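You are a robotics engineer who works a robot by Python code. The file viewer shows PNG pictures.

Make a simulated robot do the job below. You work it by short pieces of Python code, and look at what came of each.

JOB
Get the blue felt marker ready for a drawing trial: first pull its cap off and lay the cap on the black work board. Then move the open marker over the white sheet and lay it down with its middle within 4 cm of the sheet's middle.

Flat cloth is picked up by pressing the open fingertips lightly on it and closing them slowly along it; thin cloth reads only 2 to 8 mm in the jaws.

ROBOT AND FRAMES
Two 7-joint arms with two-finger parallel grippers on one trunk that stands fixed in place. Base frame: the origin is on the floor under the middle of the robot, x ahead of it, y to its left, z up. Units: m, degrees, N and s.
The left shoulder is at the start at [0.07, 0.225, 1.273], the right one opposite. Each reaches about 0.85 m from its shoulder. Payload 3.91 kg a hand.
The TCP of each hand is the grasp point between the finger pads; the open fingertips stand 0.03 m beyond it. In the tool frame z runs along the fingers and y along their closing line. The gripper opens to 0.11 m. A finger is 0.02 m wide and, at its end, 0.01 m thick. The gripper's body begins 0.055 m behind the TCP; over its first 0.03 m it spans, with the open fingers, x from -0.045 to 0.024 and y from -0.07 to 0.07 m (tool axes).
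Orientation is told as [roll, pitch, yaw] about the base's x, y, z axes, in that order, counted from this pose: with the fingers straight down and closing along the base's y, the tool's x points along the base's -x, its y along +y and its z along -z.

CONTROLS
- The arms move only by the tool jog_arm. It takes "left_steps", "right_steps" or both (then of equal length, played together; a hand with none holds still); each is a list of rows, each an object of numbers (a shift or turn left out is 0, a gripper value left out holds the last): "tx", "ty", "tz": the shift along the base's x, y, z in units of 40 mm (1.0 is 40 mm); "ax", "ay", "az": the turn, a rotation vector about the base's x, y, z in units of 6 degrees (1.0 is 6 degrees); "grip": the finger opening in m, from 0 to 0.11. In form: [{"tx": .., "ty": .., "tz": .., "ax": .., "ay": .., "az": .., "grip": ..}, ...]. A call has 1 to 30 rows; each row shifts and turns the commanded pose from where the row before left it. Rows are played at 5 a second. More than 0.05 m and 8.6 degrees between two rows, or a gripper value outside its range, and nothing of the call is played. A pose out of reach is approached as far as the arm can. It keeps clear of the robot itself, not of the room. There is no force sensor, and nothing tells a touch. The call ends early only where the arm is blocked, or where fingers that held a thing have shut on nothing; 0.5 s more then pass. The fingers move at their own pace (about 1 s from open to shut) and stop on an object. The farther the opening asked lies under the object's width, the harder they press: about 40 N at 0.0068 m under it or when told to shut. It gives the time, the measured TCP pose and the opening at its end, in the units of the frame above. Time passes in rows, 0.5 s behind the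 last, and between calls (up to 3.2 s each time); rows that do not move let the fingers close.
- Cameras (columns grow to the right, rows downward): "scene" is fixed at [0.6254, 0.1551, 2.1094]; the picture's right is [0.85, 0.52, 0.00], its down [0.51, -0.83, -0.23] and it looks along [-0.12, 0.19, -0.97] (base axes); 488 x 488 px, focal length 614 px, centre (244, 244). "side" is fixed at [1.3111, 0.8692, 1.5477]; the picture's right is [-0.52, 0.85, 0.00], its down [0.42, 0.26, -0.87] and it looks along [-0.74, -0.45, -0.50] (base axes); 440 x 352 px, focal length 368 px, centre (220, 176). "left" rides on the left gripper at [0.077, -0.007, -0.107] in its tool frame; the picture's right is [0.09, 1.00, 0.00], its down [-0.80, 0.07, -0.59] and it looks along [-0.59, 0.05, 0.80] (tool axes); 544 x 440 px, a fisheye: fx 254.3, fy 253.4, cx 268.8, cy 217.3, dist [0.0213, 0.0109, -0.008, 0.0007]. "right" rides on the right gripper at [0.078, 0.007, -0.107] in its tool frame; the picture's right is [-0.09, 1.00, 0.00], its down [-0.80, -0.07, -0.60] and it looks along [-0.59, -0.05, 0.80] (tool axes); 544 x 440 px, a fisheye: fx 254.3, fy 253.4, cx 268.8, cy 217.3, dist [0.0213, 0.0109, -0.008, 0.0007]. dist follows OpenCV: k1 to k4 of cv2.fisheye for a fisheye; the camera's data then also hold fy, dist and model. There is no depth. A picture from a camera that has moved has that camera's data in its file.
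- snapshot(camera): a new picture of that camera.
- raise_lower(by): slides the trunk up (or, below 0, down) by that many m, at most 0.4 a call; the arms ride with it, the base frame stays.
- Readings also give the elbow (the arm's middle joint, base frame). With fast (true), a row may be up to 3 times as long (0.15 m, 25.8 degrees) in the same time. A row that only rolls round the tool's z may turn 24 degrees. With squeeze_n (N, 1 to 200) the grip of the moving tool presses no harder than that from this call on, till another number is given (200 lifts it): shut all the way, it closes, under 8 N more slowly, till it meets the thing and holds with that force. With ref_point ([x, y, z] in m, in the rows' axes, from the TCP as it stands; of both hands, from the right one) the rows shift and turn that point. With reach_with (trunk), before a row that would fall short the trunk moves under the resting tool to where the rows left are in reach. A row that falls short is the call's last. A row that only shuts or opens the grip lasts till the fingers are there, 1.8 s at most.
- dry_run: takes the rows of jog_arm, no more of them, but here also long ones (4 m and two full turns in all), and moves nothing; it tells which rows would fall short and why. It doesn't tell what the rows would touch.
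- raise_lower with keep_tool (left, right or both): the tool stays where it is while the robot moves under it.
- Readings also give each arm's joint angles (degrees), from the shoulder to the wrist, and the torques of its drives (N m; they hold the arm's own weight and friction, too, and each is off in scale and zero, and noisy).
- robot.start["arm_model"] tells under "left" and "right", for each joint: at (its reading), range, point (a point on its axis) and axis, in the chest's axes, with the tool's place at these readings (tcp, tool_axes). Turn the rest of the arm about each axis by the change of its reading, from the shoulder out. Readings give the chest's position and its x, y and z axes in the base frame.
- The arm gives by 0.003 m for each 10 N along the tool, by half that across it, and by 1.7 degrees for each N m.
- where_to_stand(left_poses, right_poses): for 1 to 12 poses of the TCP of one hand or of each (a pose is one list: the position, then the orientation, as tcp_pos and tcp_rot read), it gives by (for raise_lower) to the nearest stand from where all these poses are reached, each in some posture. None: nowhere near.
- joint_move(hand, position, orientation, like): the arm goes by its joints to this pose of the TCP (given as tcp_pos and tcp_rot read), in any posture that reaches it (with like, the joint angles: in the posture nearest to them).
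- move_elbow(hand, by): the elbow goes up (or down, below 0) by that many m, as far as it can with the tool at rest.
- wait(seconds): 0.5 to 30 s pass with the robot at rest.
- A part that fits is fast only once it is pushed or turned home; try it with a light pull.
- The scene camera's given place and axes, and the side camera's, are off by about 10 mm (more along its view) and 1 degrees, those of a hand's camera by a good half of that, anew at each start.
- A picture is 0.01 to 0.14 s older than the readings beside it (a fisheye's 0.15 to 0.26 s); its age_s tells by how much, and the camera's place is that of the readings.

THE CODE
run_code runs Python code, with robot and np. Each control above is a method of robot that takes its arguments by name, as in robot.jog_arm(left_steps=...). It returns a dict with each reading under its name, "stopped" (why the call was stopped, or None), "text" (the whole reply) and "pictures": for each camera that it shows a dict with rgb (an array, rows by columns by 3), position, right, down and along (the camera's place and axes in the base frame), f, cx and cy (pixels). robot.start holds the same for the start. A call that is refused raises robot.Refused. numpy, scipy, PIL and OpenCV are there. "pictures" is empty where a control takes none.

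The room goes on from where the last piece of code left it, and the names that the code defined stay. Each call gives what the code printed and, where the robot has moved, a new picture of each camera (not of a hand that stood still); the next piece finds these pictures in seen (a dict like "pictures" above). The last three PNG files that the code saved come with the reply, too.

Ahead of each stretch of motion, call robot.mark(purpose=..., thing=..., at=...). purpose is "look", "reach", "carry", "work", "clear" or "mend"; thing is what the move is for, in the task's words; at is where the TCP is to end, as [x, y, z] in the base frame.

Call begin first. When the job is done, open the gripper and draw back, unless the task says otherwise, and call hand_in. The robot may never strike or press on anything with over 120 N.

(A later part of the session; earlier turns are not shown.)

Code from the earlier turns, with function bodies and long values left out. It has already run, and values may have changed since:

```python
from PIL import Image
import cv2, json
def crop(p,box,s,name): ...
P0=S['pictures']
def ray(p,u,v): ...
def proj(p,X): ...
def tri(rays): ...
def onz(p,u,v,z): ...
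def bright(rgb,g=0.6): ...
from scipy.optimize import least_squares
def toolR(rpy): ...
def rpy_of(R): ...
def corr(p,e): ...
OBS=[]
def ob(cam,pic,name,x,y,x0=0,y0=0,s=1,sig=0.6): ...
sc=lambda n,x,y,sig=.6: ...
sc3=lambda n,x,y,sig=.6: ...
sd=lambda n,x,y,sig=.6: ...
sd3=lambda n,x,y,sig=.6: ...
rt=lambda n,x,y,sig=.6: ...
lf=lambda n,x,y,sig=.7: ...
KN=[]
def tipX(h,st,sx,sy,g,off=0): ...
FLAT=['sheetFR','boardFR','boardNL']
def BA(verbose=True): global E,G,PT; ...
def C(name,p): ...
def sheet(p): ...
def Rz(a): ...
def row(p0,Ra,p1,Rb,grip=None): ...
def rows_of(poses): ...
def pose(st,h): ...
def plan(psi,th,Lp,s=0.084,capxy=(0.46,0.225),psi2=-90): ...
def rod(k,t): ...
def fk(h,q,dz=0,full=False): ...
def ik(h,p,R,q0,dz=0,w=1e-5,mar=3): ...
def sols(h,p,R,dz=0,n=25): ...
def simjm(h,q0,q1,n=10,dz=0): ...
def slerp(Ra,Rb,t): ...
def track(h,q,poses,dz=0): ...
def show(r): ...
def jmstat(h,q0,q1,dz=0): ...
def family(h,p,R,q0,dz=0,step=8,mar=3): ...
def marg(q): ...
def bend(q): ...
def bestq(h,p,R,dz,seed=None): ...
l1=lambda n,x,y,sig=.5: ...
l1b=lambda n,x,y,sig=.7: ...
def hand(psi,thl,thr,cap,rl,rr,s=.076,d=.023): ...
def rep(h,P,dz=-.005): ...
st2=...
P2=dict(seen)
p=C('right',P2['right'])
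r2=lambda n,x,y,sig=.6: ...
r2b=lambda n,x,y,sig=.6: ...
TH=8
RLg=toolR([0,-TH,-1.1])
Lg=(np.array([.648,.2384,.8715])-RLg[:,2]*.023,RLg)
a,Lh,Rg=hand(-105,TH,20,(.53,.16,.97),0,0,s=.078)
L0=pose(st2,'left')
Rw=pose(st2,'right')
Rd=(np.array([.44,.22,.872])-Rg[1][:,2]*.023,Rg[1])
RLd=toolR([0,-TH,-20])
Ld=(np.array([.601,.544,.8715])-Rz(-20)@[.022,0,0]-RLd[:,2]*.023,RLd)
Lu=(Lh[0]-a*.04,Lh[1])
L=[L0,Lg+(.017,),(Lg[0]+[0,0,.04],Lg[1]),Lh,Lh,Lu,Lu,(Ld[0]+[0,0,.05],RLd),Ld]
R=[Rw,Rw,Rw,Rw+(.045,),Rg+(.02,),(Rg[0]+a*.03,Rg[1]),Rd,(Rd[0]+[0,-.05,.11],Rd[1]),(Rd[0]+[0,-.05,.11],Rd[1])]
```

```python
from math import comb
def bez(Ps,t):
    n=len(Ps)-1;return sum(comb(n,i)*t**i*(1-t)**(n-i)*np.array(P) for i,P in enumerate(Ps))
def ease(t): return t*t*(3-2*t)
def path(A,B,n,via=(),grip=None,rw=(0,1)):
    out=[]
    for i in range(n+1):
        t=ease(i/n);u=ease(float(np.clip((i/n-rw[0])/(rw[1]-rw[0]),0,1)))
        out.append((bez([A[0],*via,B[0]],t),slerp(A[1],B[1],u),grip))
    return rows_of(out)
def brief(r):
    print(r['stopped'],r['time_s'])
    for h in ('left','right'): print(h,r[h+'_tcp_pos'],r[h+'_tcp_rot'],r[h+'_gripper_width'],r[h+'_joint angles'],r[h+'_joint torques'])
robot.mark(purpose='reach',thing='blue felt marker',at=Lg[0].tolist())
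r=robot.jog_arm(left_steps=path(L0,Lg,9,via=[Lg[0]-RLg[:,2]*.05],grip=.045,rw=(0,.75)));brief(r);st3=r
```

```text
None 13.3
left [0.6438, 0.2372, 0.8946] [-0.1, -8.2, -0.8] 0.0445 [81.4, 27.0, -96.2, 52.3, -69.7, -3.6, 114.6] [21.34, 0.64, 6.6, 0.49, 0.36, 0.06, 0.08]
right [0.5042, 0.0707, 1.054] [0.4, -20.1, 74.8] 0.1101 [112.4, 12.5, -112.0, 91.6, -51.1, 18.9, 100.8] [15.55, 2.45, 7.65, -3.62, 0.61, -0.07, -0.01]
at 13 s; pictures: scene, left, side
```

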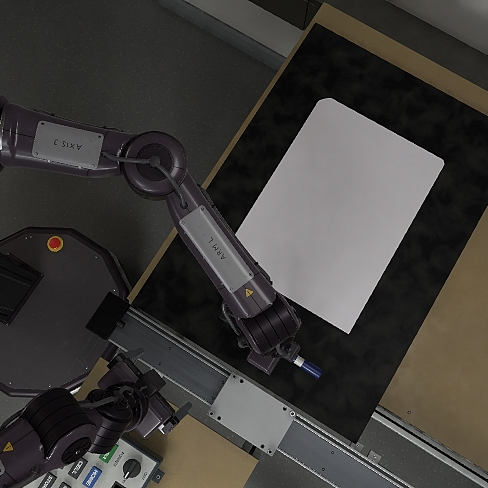

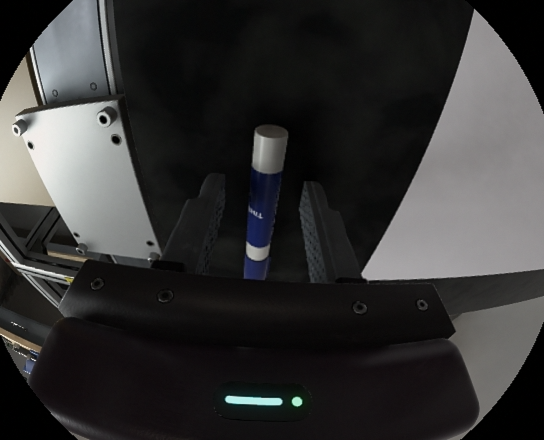

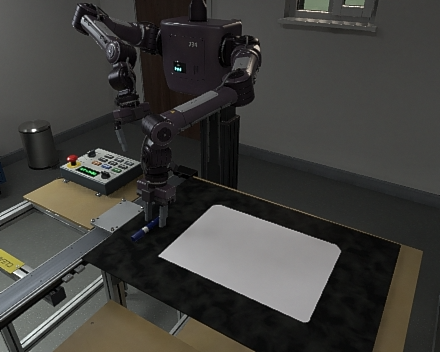

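```python
P3=dict(seen);P3['right']=robot.snapshot(camera='right')['pictures']['right']
p=C('left',P3['left'])
for n in ['tail0','ring','s1','s2','h1','h2','h3','h4']: print(n,(proj(p,PT[n])+.5-[0,90])*4)
p=C('right',P3['right'])
for sx in (1,-1):
  for sy in (-1,1): print(sx,sy,(proj(p,tipX('left',st3,sx,sy,G))+.5-[170,170])*12)
crop(bright(P3['left']['rgb']),(0,90,370,300),4,'a.png')
crop(bright(P3['right']['rgb']),(170,170,260,250),12,'b.png')
```

```text
tail0 [1093.8792  189.2258]
ring [1035.8126  642.2299]
s1 [ 74.0907 171.1737]
s2 [423.223  137.1208]
h1 [125.1561 235.5542]
h2 [469.1525 217.7173]
h3 [606.7652 625.1291]
h4 [311.418  589.9663]
1 -1 [518.7014 109.4257]
1 1 [680.1875 313.5409]
-1 -1 [391.4582 163.0172]
-1 1 [560.3369 360.3417]
at 13 s; pictures: a.png, b.png
```

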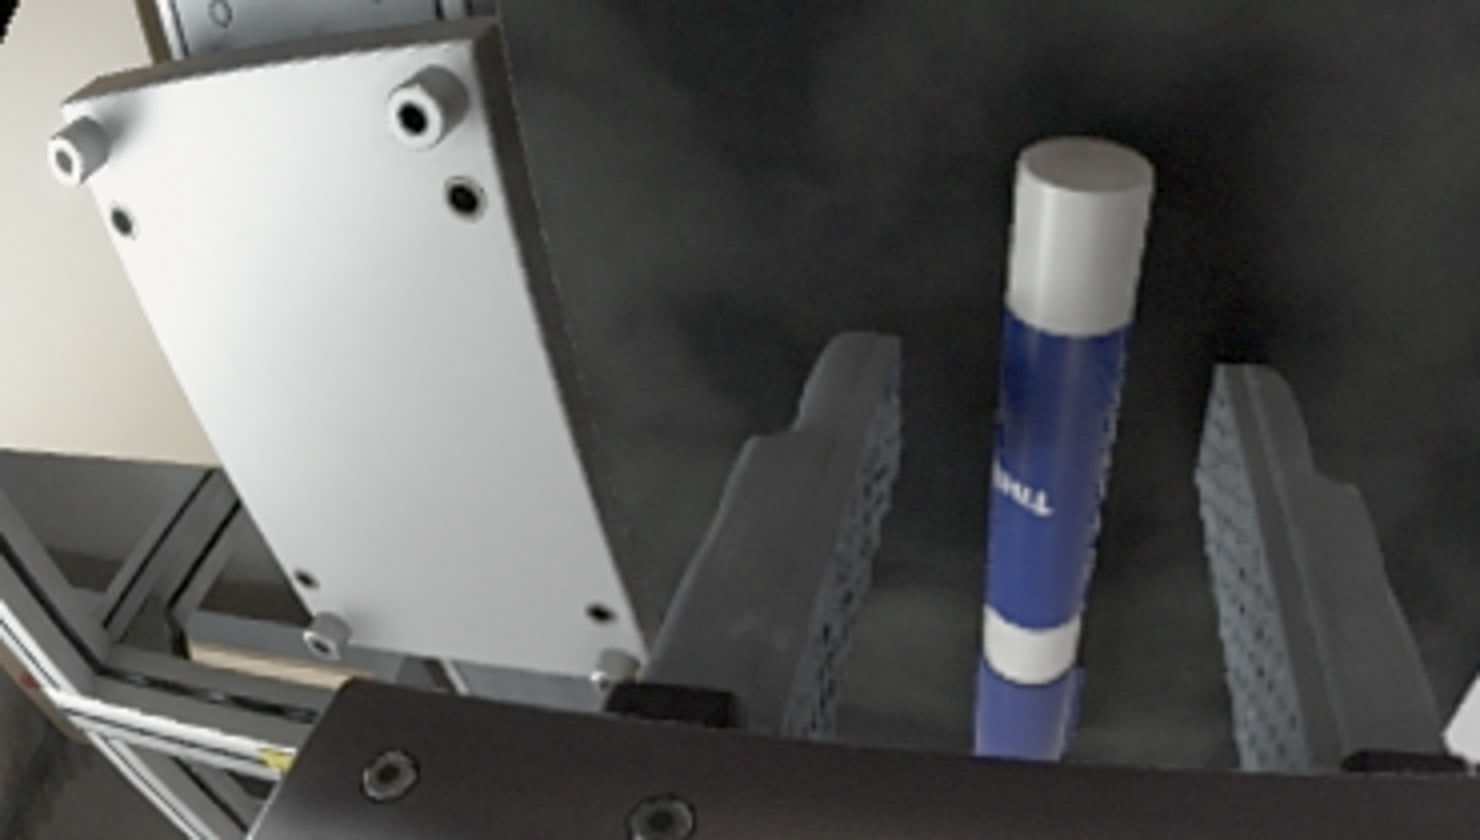

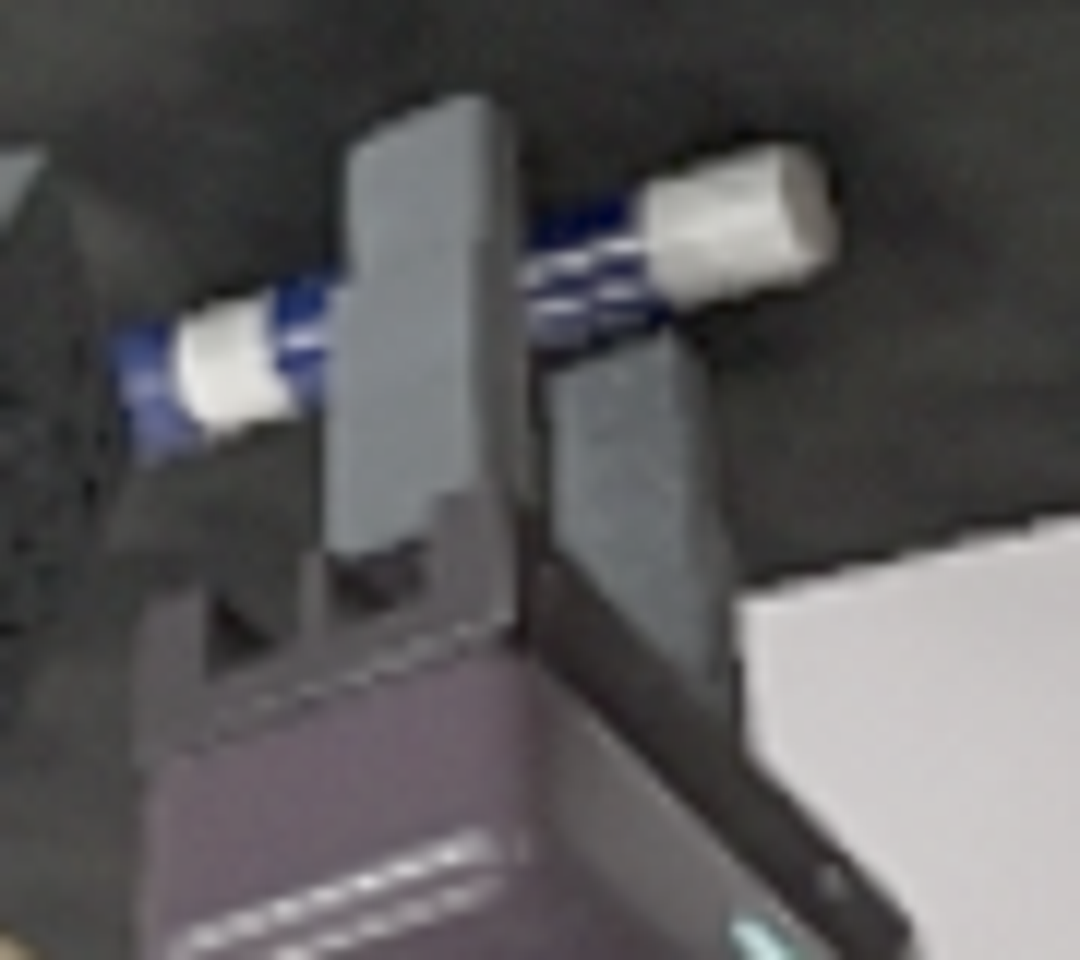

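```python
l3=lambda n,x,y,sig=.6:ob('left',P3['left'],n,x,y,0,90,4,sig)
D=dict(tail0=(1086,165),ring=(1032,642),s1=(64,159),s2=(412,117),h1=(121,221),h2=(463,198),h3=(599,612),h4=(304,578),sheetFR=(1444,748))
def pnp(p,D,x0,y0,s):
    f=lambda e:np.r_[np.concatenate([proj(corr(p,e),PT[n])-np.array([x0+x/s-.5,y0+y/s-.5]) for n,(x,y) in D.items()])/.6,e/np.r_[[.003]*3,[.005]*3]]
    s_=least_squares(f,np.zeros(6),x_scale=.001);print(s_.x,np.abs(s_.fun).max());return corr(p,s_.x)
pl=pnp(C('left',P3['left']),D,0,90,4);print(pl['position']-C('left',P3['left'])['position'])
pr=C('right',P2['right'])
print(tri([ray(pl,1216/4-.5,90+364/4-.5),ray(pr,170+670/12-.5,170+330/12-.5)]),tipX('left',st3,1,1,G))
print(tri([ray(pl,1196/4-.5,90+478/4-.5),ray(pr,170+548/12-.5,170+378/12-.5)]),tipX('left',st3,-1,1,G))
print(tri([ray(pl,1086/4-.5,90+165/4-.5),ray(pr,170+808/12-.5,170+208/12-.5)]),tri([ray(pl,1032/4-.5,90+642/4-.5),ray(pr,170+238/12-.5,170+360/12-.5)]))
for n,(x,y) in D.items(): l3(n,x,y,1 if n in('s1','s2','sheetFR') else .6)
BA()
```

```text
[ 0.0013  0.0017  0.0029 -0.0061 -0.0067  0.0023] 5.476380375039062
[ 0.0031  0.0015 -0.0009]
(array([0.6403, 0.2598, 0.868 ]), [0.0001, 0.0001]) [0.6386 0.2609 0.865 ]
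(array([0.66  , 0.2598, 0.8709]), [0.0003, 0.0003]) [0.6578 0.2606 0.8677]
(array([0.6085, 0.2388, 0.8724]), [0.0003, 0.0003]) (array([0.6981, 0.2361, 0.8739]), [0.0015, 0.0015])
res left tabNL [0.92  1.323]
res left s1 [-1.4898  2.1544]
res left s1 [ 0.5659 -1.8432]
res left s2 [-0.246 -1.367]
res left tail0 [-0.5483 -1.422 ]
res left sheetFR [-3.2436  4.6179]
res left left -1 -1 [-0.0103 -1.3962]
res scene left -1 -1 [ 1.7298 -2.4944]
77.82105304136317 [0.0095 0.0007 0.0253]
scene [0.0026 0.0002 0.0216] [-1.1335 -0.4518 -0.4918]
side [ 0.0018 -0.0041 -0.0022] [-0.1688  0.2113 -0.3135]
left [0.0038 0.0013 0.003 ] [ 0.4194  0.0436 -0.8869]
right [ 0.0046  0.0012 -0.0044] [-0.2583  0.2048  0.0181]
blk1 [0.3014 0.0698 0.8637] [0.0009 0.0009 0.0018]
blk2 [0.3011 0.1525 0.8641] [0.0008 0.0009 0.0017]
blk3 [0.3487 0.0694 0.8644] [0.0009 0.0009 0.0019]
blue [ 0.4768 -0.1521  0.876 ] [0.0008 0.0009 0.0022]
boardFR [0.8661 0.1633 0.8629] [0.0016 0.0014 0.0019]
boardNL [0.3461 0.8874 0.862 ] [0.0015 0.0023 0.0019]
boardNR [0.3526 0.1597 0.8621] [0.0011 0.0014 0.0018]
end [0.7422 0.2363 0.8759] [0.0013 0.0008 0.0018]
estop [ 0.5285 -0.2743  0.9061] [0.0015 0.0015 0.0043]
green [ 0.4759 -0.0981  0.8748] [0.0008 0.0009 0.0021]
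h1 [0.6198 0.0633 0.8642] [0.0005 0.0006 0.0015]
h2 [0.6197 0.1451 0.8639] [0.0006 0.0005 0.0015]
h3 [0.717  0.145  0.8634] [0.0008 0.0005 0.0016]
h4 [0.7172 0.0635 0.8639] [0.0007 0.0006 0.0016]
r1 [0.4646 0.0878 0.8456] [0.0006 0.0008 0.0018]
r2 [0.4644 0.124  0.8449] [0.0006 0.0008 0.0017]
ring [0.6954 0.2364 0.8765] [0.001  0.0004 0.0016]
s1 [0.6029 0.0629 0.8701] [0.0006 0.0007 0.0016]
s2 [0.603  0.145  0.8705] [0.0006 0.0006 0.0015]
s3 [0.7346 0.1456 0.8691] [0.001  0.0008 0.0018]
s4 [0.7349 0.0633 0.8678] [0.001  0.0009 0.0019]
sheetFR [0.7518 0.3343 0.8641] [0.0011 0.0008 0.0017]
shelfFL [0.7279 0.0343 0.8179] [0.0012 0.0009 0.0022]
shelfFR [ 0.7287 -0.32    0.8181] [0.0016 0.0013 0.0028]
shelfNL [0.3516 0.0329 0.8197] [0.0013 0.0012 0.0033]
tabNL [0.3345 0.9456 0.8555] [0.0019 0.0027 0.0028]
tabNR [0.3375 0.1605 0.858 ] [0.0008 0.001  0.0019]
tail [0.617  0.2386 0.8766] [0.001  0.0006 0.0019]
tail0 [0.6071 0.2382 0.8738] [0.0007 0.0004 0.0018]
at 13 s; pictures: none, as the robot has not moved
```

```python
OBS.pop()
robot.mark(purpose='reach',thing='blue felt marker',at=[.644,.2375,.8916])
r=robot.jog_arm(left_steps=[{'tz':-.075,'grip':.03},{'grip':0.0}]);brief(r);st4=r
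```

```text
None 14.1
left [0.6447, 0.2384, 0.8912] [0.0, -7.9, -0.9] 0.0147 [81.1, 26.9, -96.2, 51.8, -69.5, -3.4, 114.3] [22.21, 0.4, 6.29, 0.48, 0.45, 0.12, -0.04]
right [0.5042, 0.0707, 1.0539] [0.4, -20.1, 74.8] 0.1101 [112.4, 12.5, -112.0, 91.6, -51.1, 18.9, 100.8] [15.57, 2.59, 7.56, -3.79, 0.61, -0.09, -0.02]
at 14 s; pictures: scene, left, side
```

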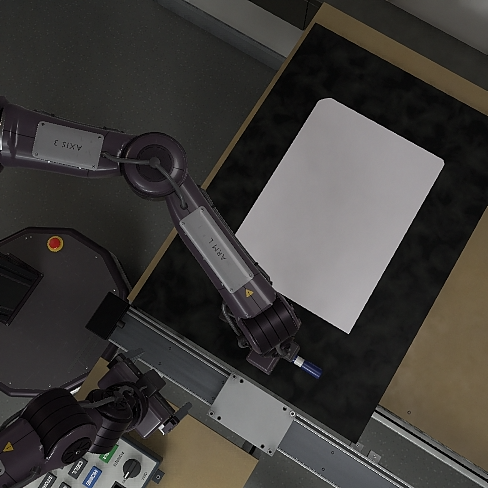

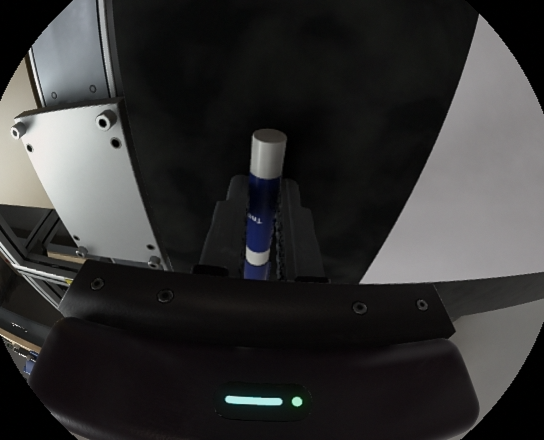

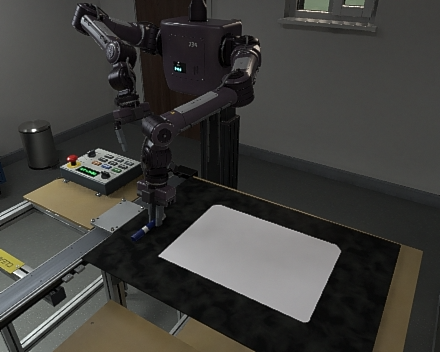

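```python
P4=dict(seen)
Lc=pose(st4,'left');Rc=pose(st4,'right')
capT=Lc[1].T@(np.array([.7255,.2370,.873])-Lc[0]); axT=Lc[1].T@(Rz(-.9)@[1,0,0])
Lh=(np.array([.53,.16,.97])-Lh[1]@capT,Lh[1])
Rg=(np.array([.53,.16,.97])-Rg[1][:,2]*.020,Rg[1]);Rp=(Rg[0]-Rg[1][:,2]*.035,Rg[1])
ls=path(Lc,Lh,21,via=[Lc[0]+[0,0,.08]],rw=(.08,1));rs=[{'grip':.11}]*9+path(Rc,Rp,12,grip=.045)
d=robot.dry_run(left_steps=ls,right_steps=rs)['text'];print(d,capT)
if d.startswith('every'):
    robot.mark(purpose='carry',thing='blue felt marker',at=Lh[0].tolist())
    r=robot.jog_arm(left_steps=ls,right_steps=rs);brief(r);st5=r
```

```text
every row is in reach [-0.0775 -0.0001  0.0291]
None 18.8
left [0.55, 0.238, 0.9888] [0.0, -8.4, -105.0] 0.0147 [102.7, 41.3, -112.8, 81.9, -73.0, 18.8, 26.1] [18.47, -0.68, 7.89, -1.0, 0.39, 0.29, 0.0]
right [0.5245, 0.1412, 1.0232] [-0.1, -20.2, 75.0] 0.045 [107.1, -2.3, -113.8, 74.9, -49.1, 20.0, 100.5] [16.36, 3.82, 6.99, -3.34, 0.64, -0.19, 0.0]
at 19 s; pictures: scene, right, left, side
```

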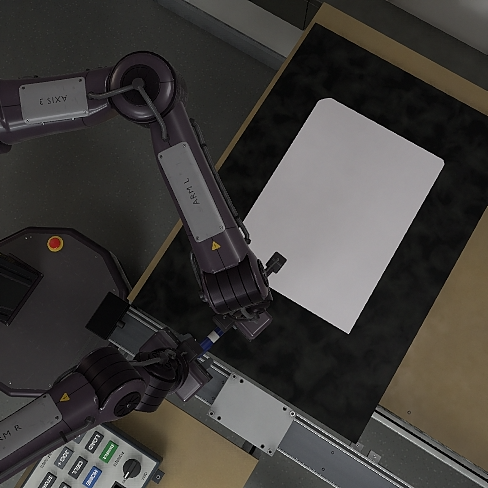

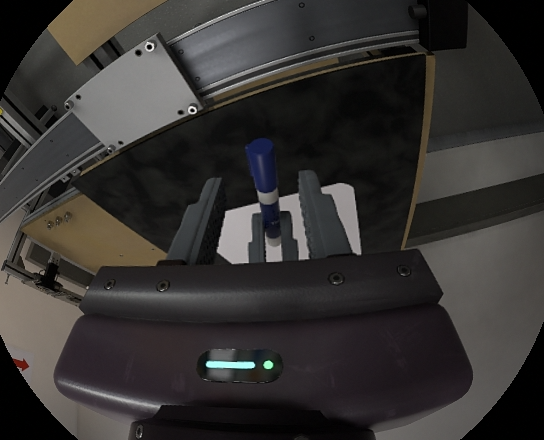

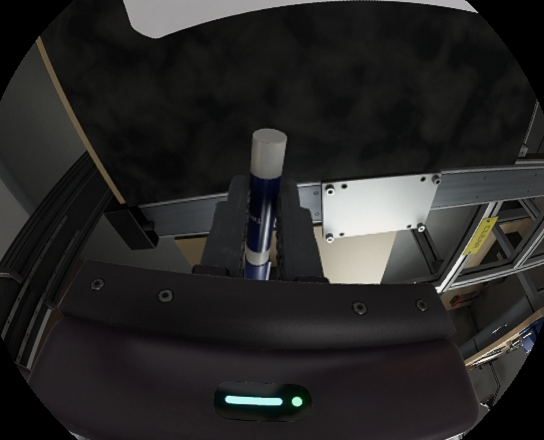

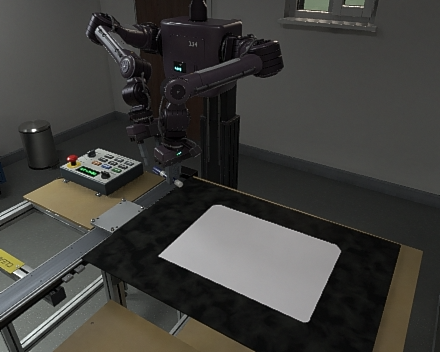

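```python
P5=dict(seen)
crop(bright(P5['right']['rgb']),(190,125,340,270),8,'a.png')
crop(bright(P5['left']['rgb']),(230,160,450,290),6,'b.png')
crop(bright(P5['right']['rgb']),(50,25,250,185),6,'c.png')
```

```text
at 19 s; pictures: a.png, b.png, c.png
```

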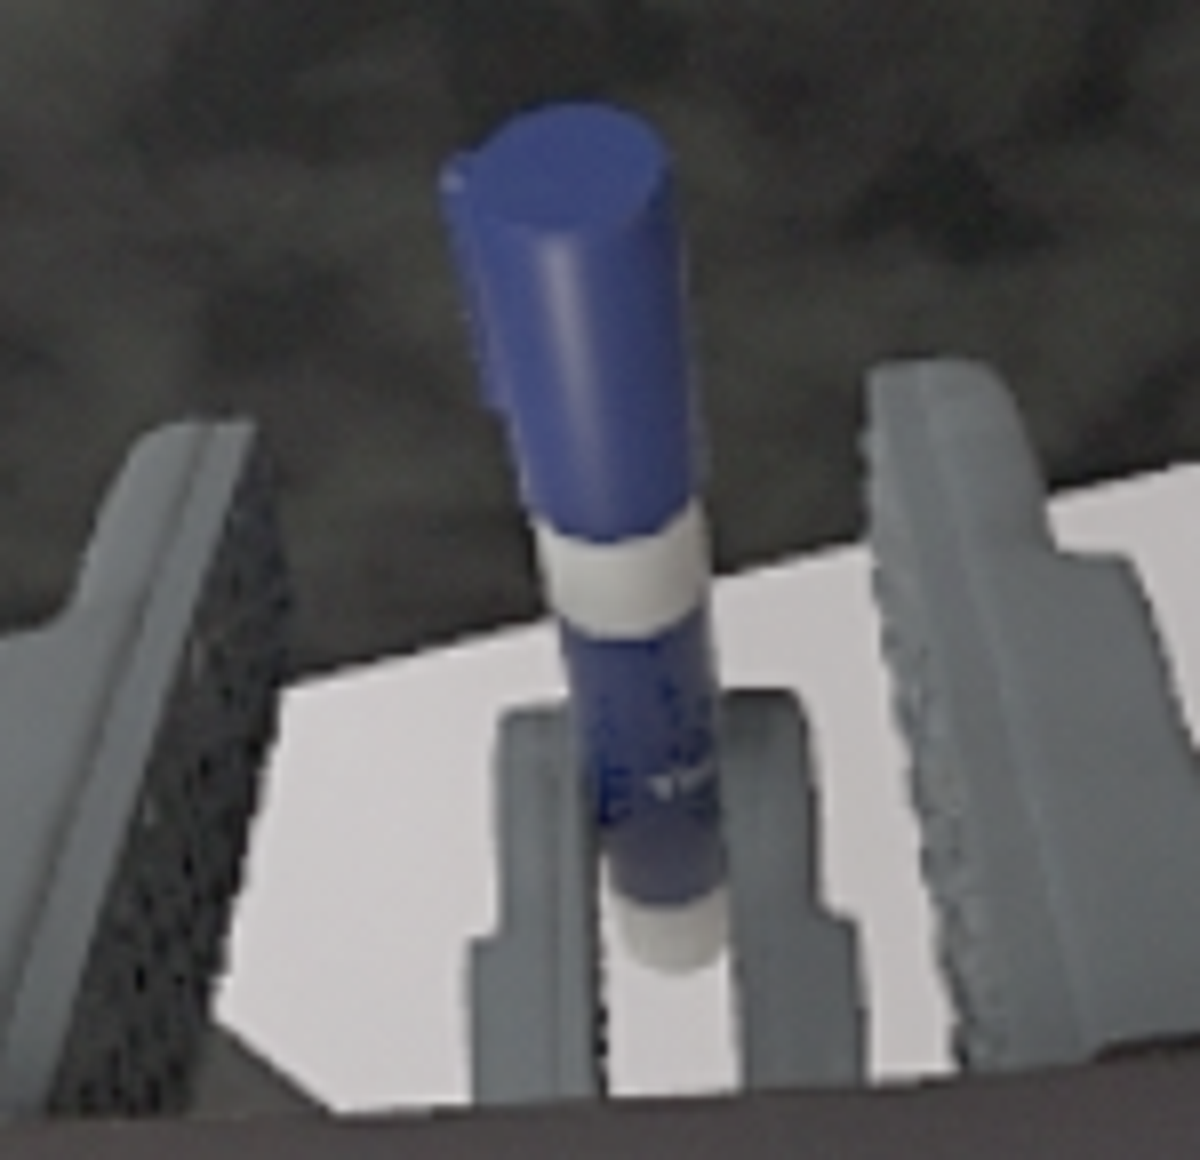

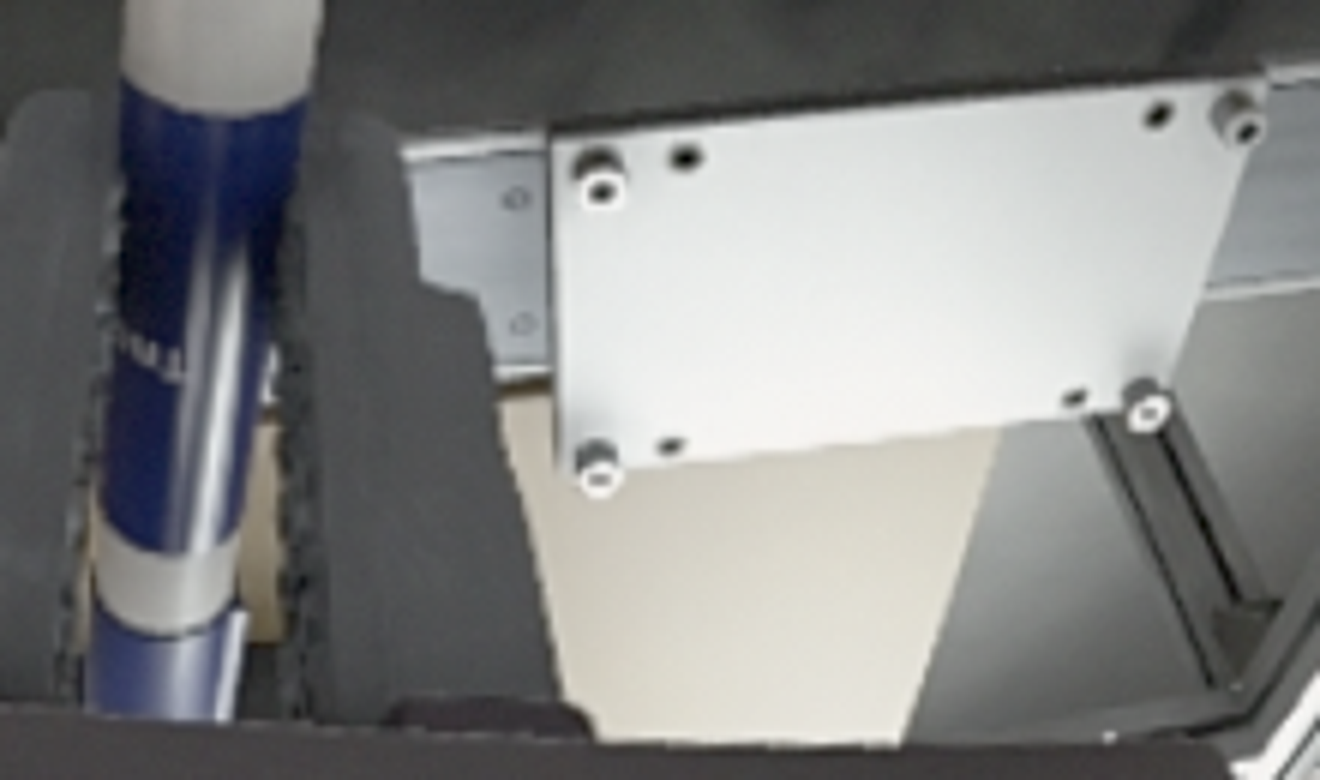

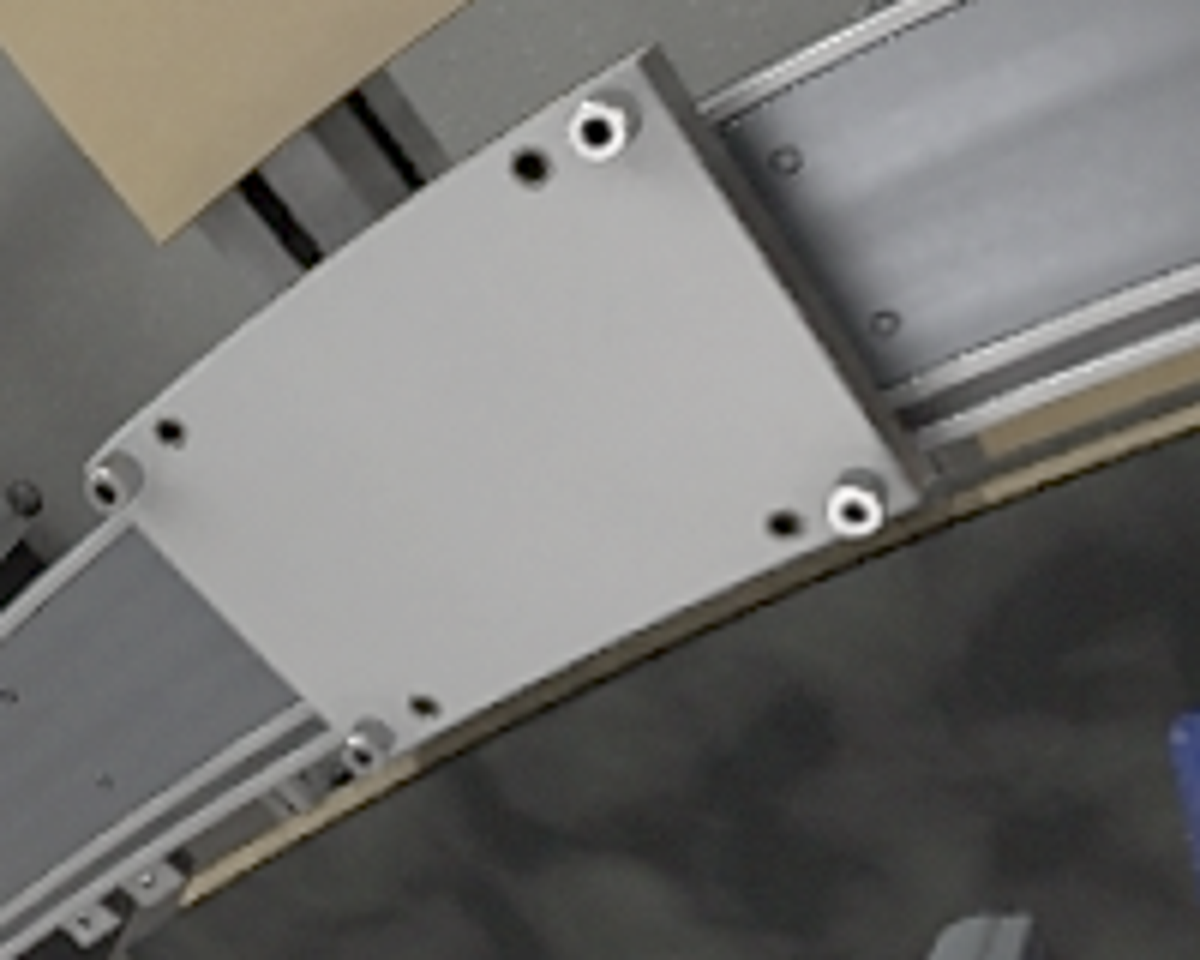

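```python
l5=lambda n,x,y,sig=.6:ob('left',P5['left'],n,x,y,230,160,6,sig)
r5=lambda n,x,y,sig=.6:ob('right',P5['right'],n,x,y,50,25,6,sig)
for n,xy in dict(s2=(602,191),h2=(686,157),h3=(1158,115),s3=(1246,132),s1=(599,478),h1=(670,445),h4=(1074,398),s4=(1149,412)).items(): l5(n,*xy)
for n,xy in dict(s1=(596,131),h1=(530,166),h4=(169,431),s4=(104,492),s2=(854,513),h2=(783,524),h3=(423,706),s3=(362,754),shelfFL=(161,245)).items(): r5(n,*xy)
KN.append(('right',P5['right'],('right',st5,1,-1,0),np.array([190+257/8-.5,125+420/8-.5]),.5))
KN.append(('right',P5['right'],('right',st5,1,1,0),np.array([190+869/8-.5,125+369/8-.5]),.5))
KN.append(('left',P3['left'],('left',st3,1,-1,0),np.array([899/4-.5,90+337/4-.5]),.5))
KN.append(('left',P3['left'],('left',st3,1,1,0),np.array([1216/4-.5,90+364/4-.5]),.5))
BA()
pr=C('right',P5['right']);pl=C('left',P5['left'])
Lc=pose(st5,'left');Rc=pose(st5,'right');cw=Lc[0]+Lc[1]@capT;aw=Lc[1]@axT
print(cw,aw)
for s in (.0185,-.0215,-.0365,-.117): print(s,(proj(pr,cw+aw*s)+.5-[190,125])*8,(proj(pr,cw+aw*s+[0,0,.009])+.5-[190,125])*8)
rr=lambda x,y:ray(pr,190+x/8-.5,125+y/8-.5);rl=lambda x,y:ray(pl,230+x/6-.5,160+y/6-.5)
print('label end top',tri([rr(622,640),rl(170,555)]),'label start top',tri([rr(665,907),rl(218,115)]))
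```

```text
res left tabNL [1.1705 1.0607]
res left s1 [-0.8965  2.3879]
res left s1 [ 0.6679 -2.2639]
res left s2 [-0.1156 -2.0338]
res left h1 [-0.0416 -1.5224]
res left h2 [-0.2575 -1.8154]
res left tail0 [-0.7893 -2.1193]
res left boardNR [-1.3123  0.3333]
res left s1 [1.2497 0.4865]
res left s2 [1.034  0.9335]
res left h3 [0.94   1.3584]
res left h4 [0.8674 1.1564]
res left left 1 -1 [-1.5752  0.7517]
res scene left -1 -1 [ 0.7362 -2.2913]
99.72719698409009 [0.0094 0.0005 0.0254]
scene [0.0032 0.0002 0.0216] [-1.1176 -0.3919 -0.3306]
side [ 0.0006 -0.0052 -0.0039] [-0.2948  0.2953 -0.2758]
left [0.0041 0.     0.0045] [ 0.1026  0.0566 -0.5552]
right [ 0.0048  0.0017 -0.0044] [-0.1593  0.1005  0.0229]
blk1 [0.3008 0.0713 0.8608] [0.0009 0.0009 0.0017]
blk2 [0.301  0.1543 0.8617] [0.0008 0.0009 0.0017]
blk3 [0.3482 0.0708 0.8616] [0.0008 0.0008 0.0018]
blue [ 0.4766 -0.1514  0.874 ] [0.0008 0.0009 0.0022]
boardFR [0.867  0.1631 0.8623] [0.0015 0.0014 0.0018]
boardNL [0.3492 0.8894 0.8618] [0.0012 0.0022 0.0019]
boardNR [0.3525 0.1613 0.861 ] [0.0011 0.0016 0.0018]
end [0.7432 0.2367 0.8753] [0.0012 0.0007 0.0018]
estop [ 0.5286 -0.2742  0.9043] [0.0015 0.0014 0.0042]
green [ 0.4758 -0.0973  0.873 ] [0.0008 0.0009 0.002 ]
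h1 [0.6202 0.0642 0.8618] [0.0005 0.0005 0.0014]
h2 [0.6204 0.146  0.8618] [0.0004 0.0004 0.0013]
h3 [0.7178 0.1456 0.8618] [0.0007 0.0005 0.0015]
h4 [0.7177 0.0641 0.8618] [0.0007 0.0006 0.0015]
r1 [0.4647 0.0889 0.8433] [0.0006 0.0007 0.0017]
r2 [0.4646 0.1251 0.8428] [0.0006 0.0008 0.0017]
ring [0.6964 0.2367 0.8753] [0.001  0.0004 0.0016]
s1 [0.6033 0.0643 0.8679] [0.0005 0.0006 0.0014]
s2 [0.6034 0.1462 0.8688] [0.0004 0.0005 0.0014]
s3 [0.7351 0.146  0.868 ] [0.0007 0.0006 0.0015]
s4 [0.7355 0.0641 0.8671] [0.0007 0.0007 0.0015]
sheetFR [0.7534 0.3341 0.8642] [0.001  0.0007 0.0016]
shelfFL [0.7286 0.0348 0.8158] [0.0011 0.0008 0.0021]
shelfFR [ 0.729  -0.3205  0.8165] [0.0016 0.0012 0.0027]
shelfNL [0.3514 0.0344 0.8176] [0.0013 0.0012 0.0032]
tabNL [0.3377 0.9474 0.8558] [0.0017 0.0026 0.0028]
tabNR [0.3376 0.1623 0.8556] [0.0008 0.0009 0.0018]
tail [0.6181 0.2394 0.8756] [0.0009 0.0006 0.0019]
tail0 [0.6078 0.2388 0.8726] [0.0007 0.0003 0.0018]
[0.5289 0.1598 0.9713] [-0.2588 -0.9659  0.0087]
0.0185 [567.3972 185.1643] [568.2161 258.5091]
-0.0215 [610.871  490.3155] [612.9876 562.1525]
-0.0365 [623.9468 582.3413] [626.2926 652.4841]
-0.117 [674.0953 936.3341] [676.6886 995.0382]
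label end top (array([0.5391, 0.1942, 0.9789]), [0.0005, 0.0005]) label start top (array([0.5541, 0.2509, 0.9779]), [0.0007, 0.0007])
at 19 s; pictures: none, as the robot has not moved
```

```python
cw=np.array([.5293,.1596,.9697])
X,_=tri([rr(497,400),rl(241,615)]);print('clip',Rz(-105).T@(X-cw),_)
RR=toolR([0,-20,75]);Rg=(cw+[.0005,0,0]-RR[:,2]*.0172,RR)
robot.mark(purpose='reach',thing='cap of the marker',at=Rg[0].tolist())
r=robot.jog_arm(right_steps=path(Rc,Rg,5,grip=.04));brief(r);st6=r;print(Rg[0])
```

```text
clip [-0.0106  0.0103 -0.0014] [0.0009, 0.0009]
None 20.1
left [0.5502, 0.2381, 0.9886] [0.0, -8.4, -104.9] 0.0147 [102.6, 41.3, -112.8, 81.9, -73.0, 18.8, 26.2] [19.33, -1.3, 8.09, -0.85, 0.32, 0.31, 0.06]
right [0.5285, 0.1548, 0.9853] [-0.5, -19.6, 75.2] 0.0401 [102.5, -6.2, -115.8, 69.7, -47.6, 18.3, 99.1] [16.2, 3.25, 6.59, -3.68, 0.65, -0.2, -0.05]
[0.5283 0.1539 0.9859]
at 20 s; pictures: scene, right, side
```

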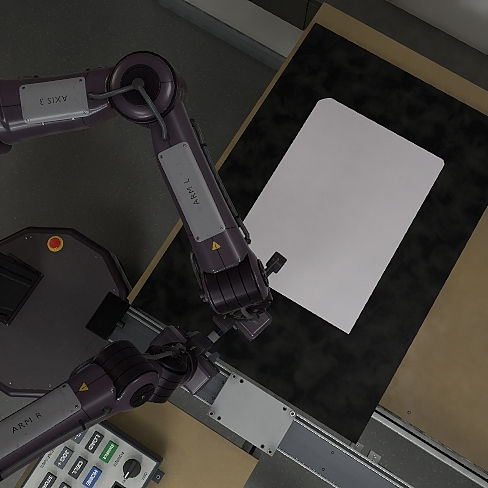

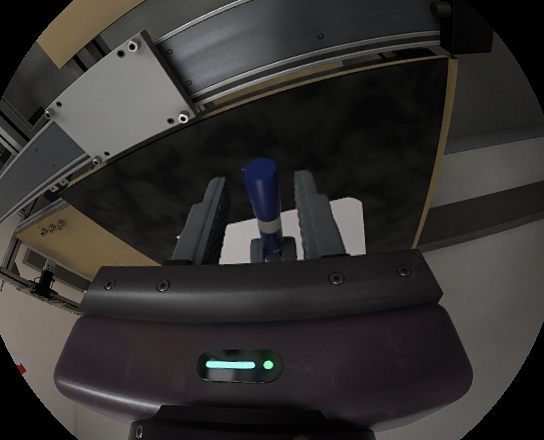

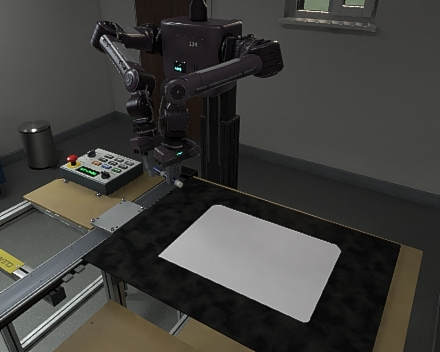

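```python
P6=dict(seen);P6['left']=robot.snapshot(camera='left')['pictures']['left']
crop(bright(P6['right']['rgb']),(190,125,340,270),8,'a.png')
crop(bright(P6['left']['rgb']),(200,210,320,290),8,'b.png')
crop(bright(P6['side']['rgb']),(125,130,205,200),12,'c.png')
```

```text
at 20 s; pictures: a.png, b.png, c.png
```

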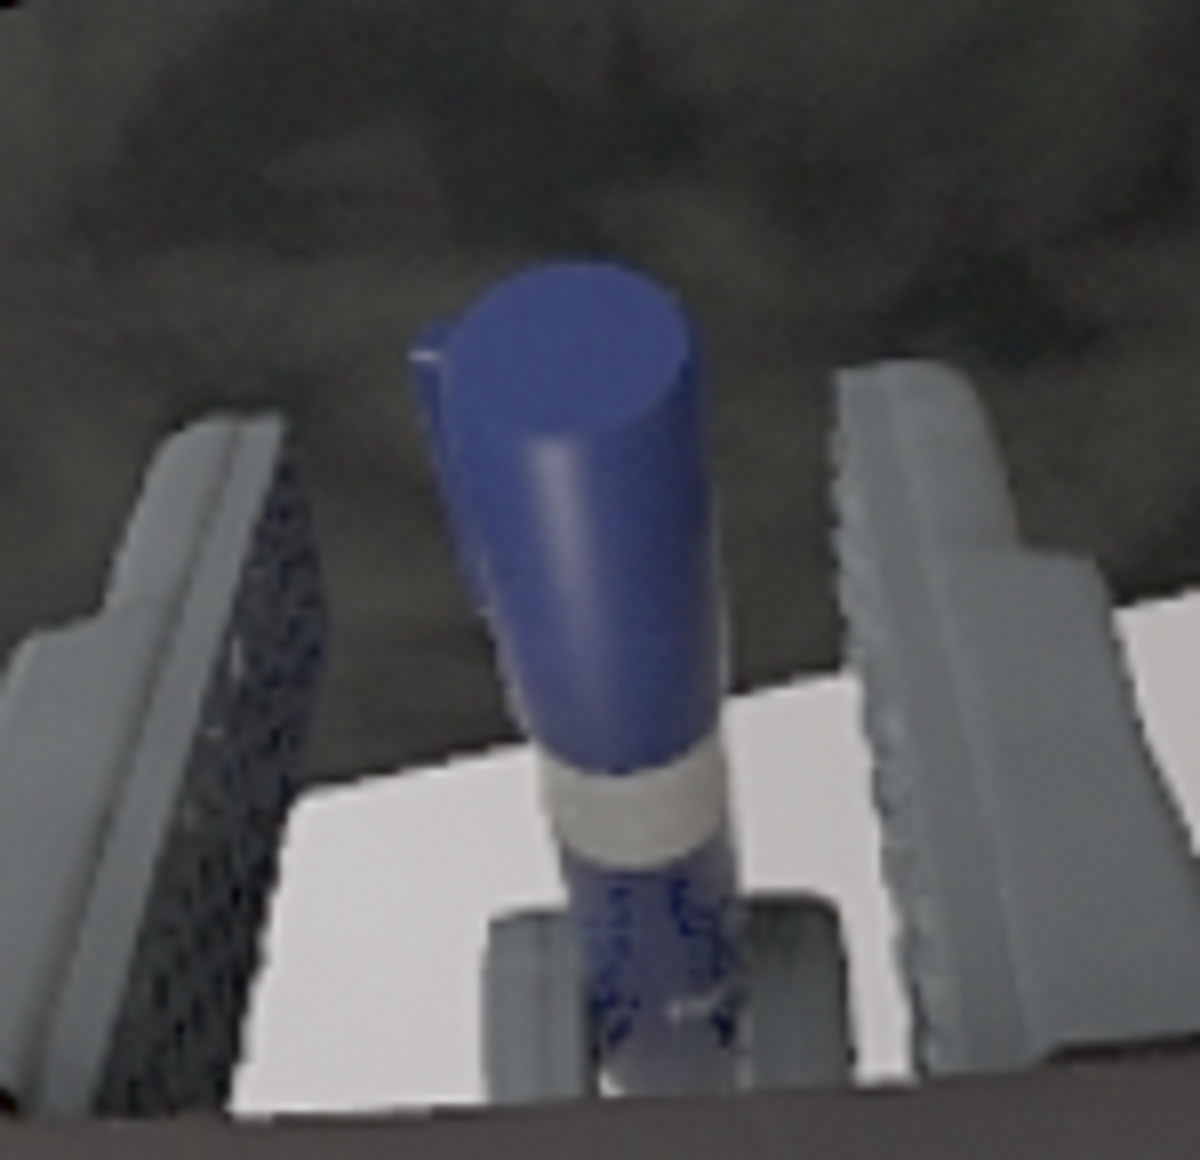

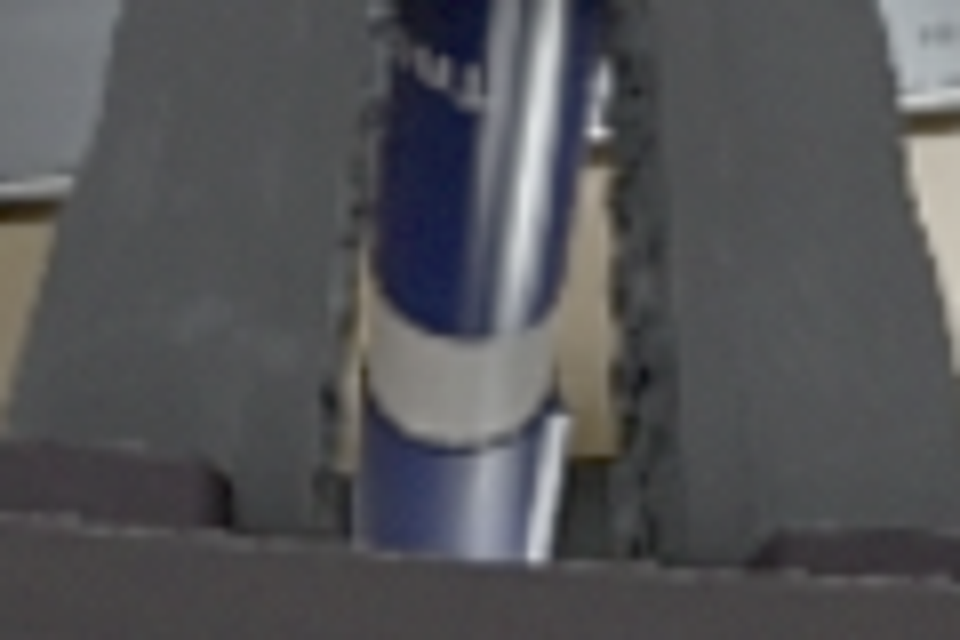

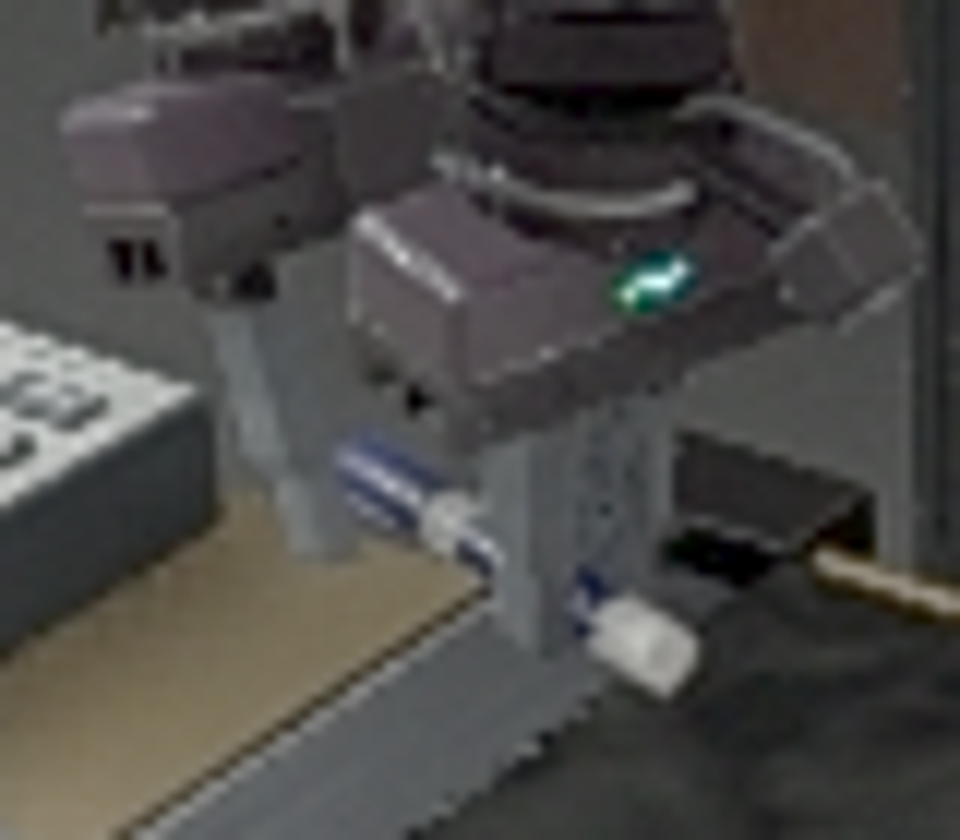

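```python
pr6=C('right',P6['right']);r6=lambda x,y:ray(pr6,190+x/8-.5,125+y/8-.5)
Rc=pose(st6,'right');M=Rz(-105).T
for n,a5,a6 in [('endc',(568,168),(565,348)),('endtop',(560,232),(555,435)),('mouthtop',(607,541),(620,774)),('clip',(452,182),(423,355)),('lab',(622,640),(635,870))]:
    X,e=tri([rr(*a5),r6(*a6)]);print(n,M@(X-cw),Rc[1].T@(X-Rc[0]),e)
X,e=tri([r6(620,774),rl(165,640)]);print('mouth',M@(X-cw),Rc[1].T@(X-Rc[0]),e)
for sx in (1,-1):
  for sy in (-1,1): X=tipX('right',st6,sx,sy,G);print(sx,sy,M@(X-cw),(proj(pr6,X)+.5-[190,125])*8,(proj(pl,X)+.5-[200,210])*8)
print(np.linalg.norm(onz(pr6,190+443/8-.5,125+365/8-.5,.9697)-onz(pr6,190+690/8-.5,125+338/8-.5,.9697)))
print(np.linalg.norm(onz(pr6,190+519/8-.5,125+710/8-.5,.9697)-onz(pr6,190+727/8-.5,125+690/8-.5,.9697)))
```

```text
endc [ 0.0109 -0.0002 -0.0092] [0.014  0.0009 0.0213] [0.0004, 0.0004]
endtop [ 0.011   0.0005 -0.0006] [0.0112 0.0001 0.0132] [0.0004, 0.0004]
mouthtop [-0.0276 -0.0002  0.0029] [-0.0264  0.0008  0.0228] [0.0008, 0.0008]
clip [ 0.0042  0.0115 -0.0165] [ 0.0102 -0.0108  0.0305] [0.0004, 0.0004]
lab [-0.0471  0.      0.001 ] [-0.0441  0.0005  0.0312] [0.0007, 0.0007]
mouth [-0.0188 -0.0001  0.0088] [-0.02    0.0006  0.0143] [0.0016, 0.0016]
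1 -1 [ 0.0052  0.0212 -0.0113] [288.6154 403.911 ] [643.4639 434.1246]
1 1 [ 0.0052 -0.0198 -0.0116] [829.0651 358.3977] [250.9608 401.9209]
-1 -1 [-0.0126  0.0212 -0.005 ] [329.8562 609.0187] [667.4759 383.8412]
-1 1 [-0.0125 -0.0199 -0.0053] [838.0478 569.8067] [239.4837 348.4872]
0.016519347979242385
0.017209491747316893
at 20 s; pictures: none, as the robot has not moved
```

```python
def overlay(p,box,s,curves,name):
    im=np.array(Image.fromarray(bright(p['rgb'])).crop(box).resize(((box[2]-box[0])*s,(box[3]-box[1])*s),Image.BICUBIC))
    for c in curves:
        uv=np.array([(proj(p,X)+.5-box[:2])*s for X in c]).astype(np.int32);cv2.polylines(im,[uv],False,(255,60,0),1)
    Image.fromarray(im).save(name)
def circ(c,a,r):
    u=np.cross(a,[0,0,1]);u/=np.linalg.norm(u);v=np.cross(a,u);return [c+r*(np.cos(t)*u+np.sin(t)*v) for t in np.linspace(0,2*np.pi,40)]
def mk(c,a): return [circ(c+a*s,a,r) for s,r in [(.0185,.009),(-.0215,.0095),(-.0365,.0085),(-.0965,.0085),(-.117,.0085)]]
def fing(h,st):
    p,R=pose(st,h);w=st[h+'_gripper_width']/2+G[1]
    return [[p+R@np.array([x,sy*w,z]) for x,z in [(.0095,0),(.0095,G[2]),(-.0095,G[2]),(-.0095,0)]] for sy in (-1,1)]
a=Rz(-105)@[1,0,0]
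cur=mk(cw,a)+fing('left',st6)+fing('right',st6)
overlay(C('side',P6['side']),(125,130,205,200),12,cur,'a.png')
overlay(pr6,(190,125,340,270),8,cur,'b.png')
overlay(pl,(200,115,330,290),7,cur,'c.png')
```

```text
at 20 s; pictures: a.png, b.png, c.png
```

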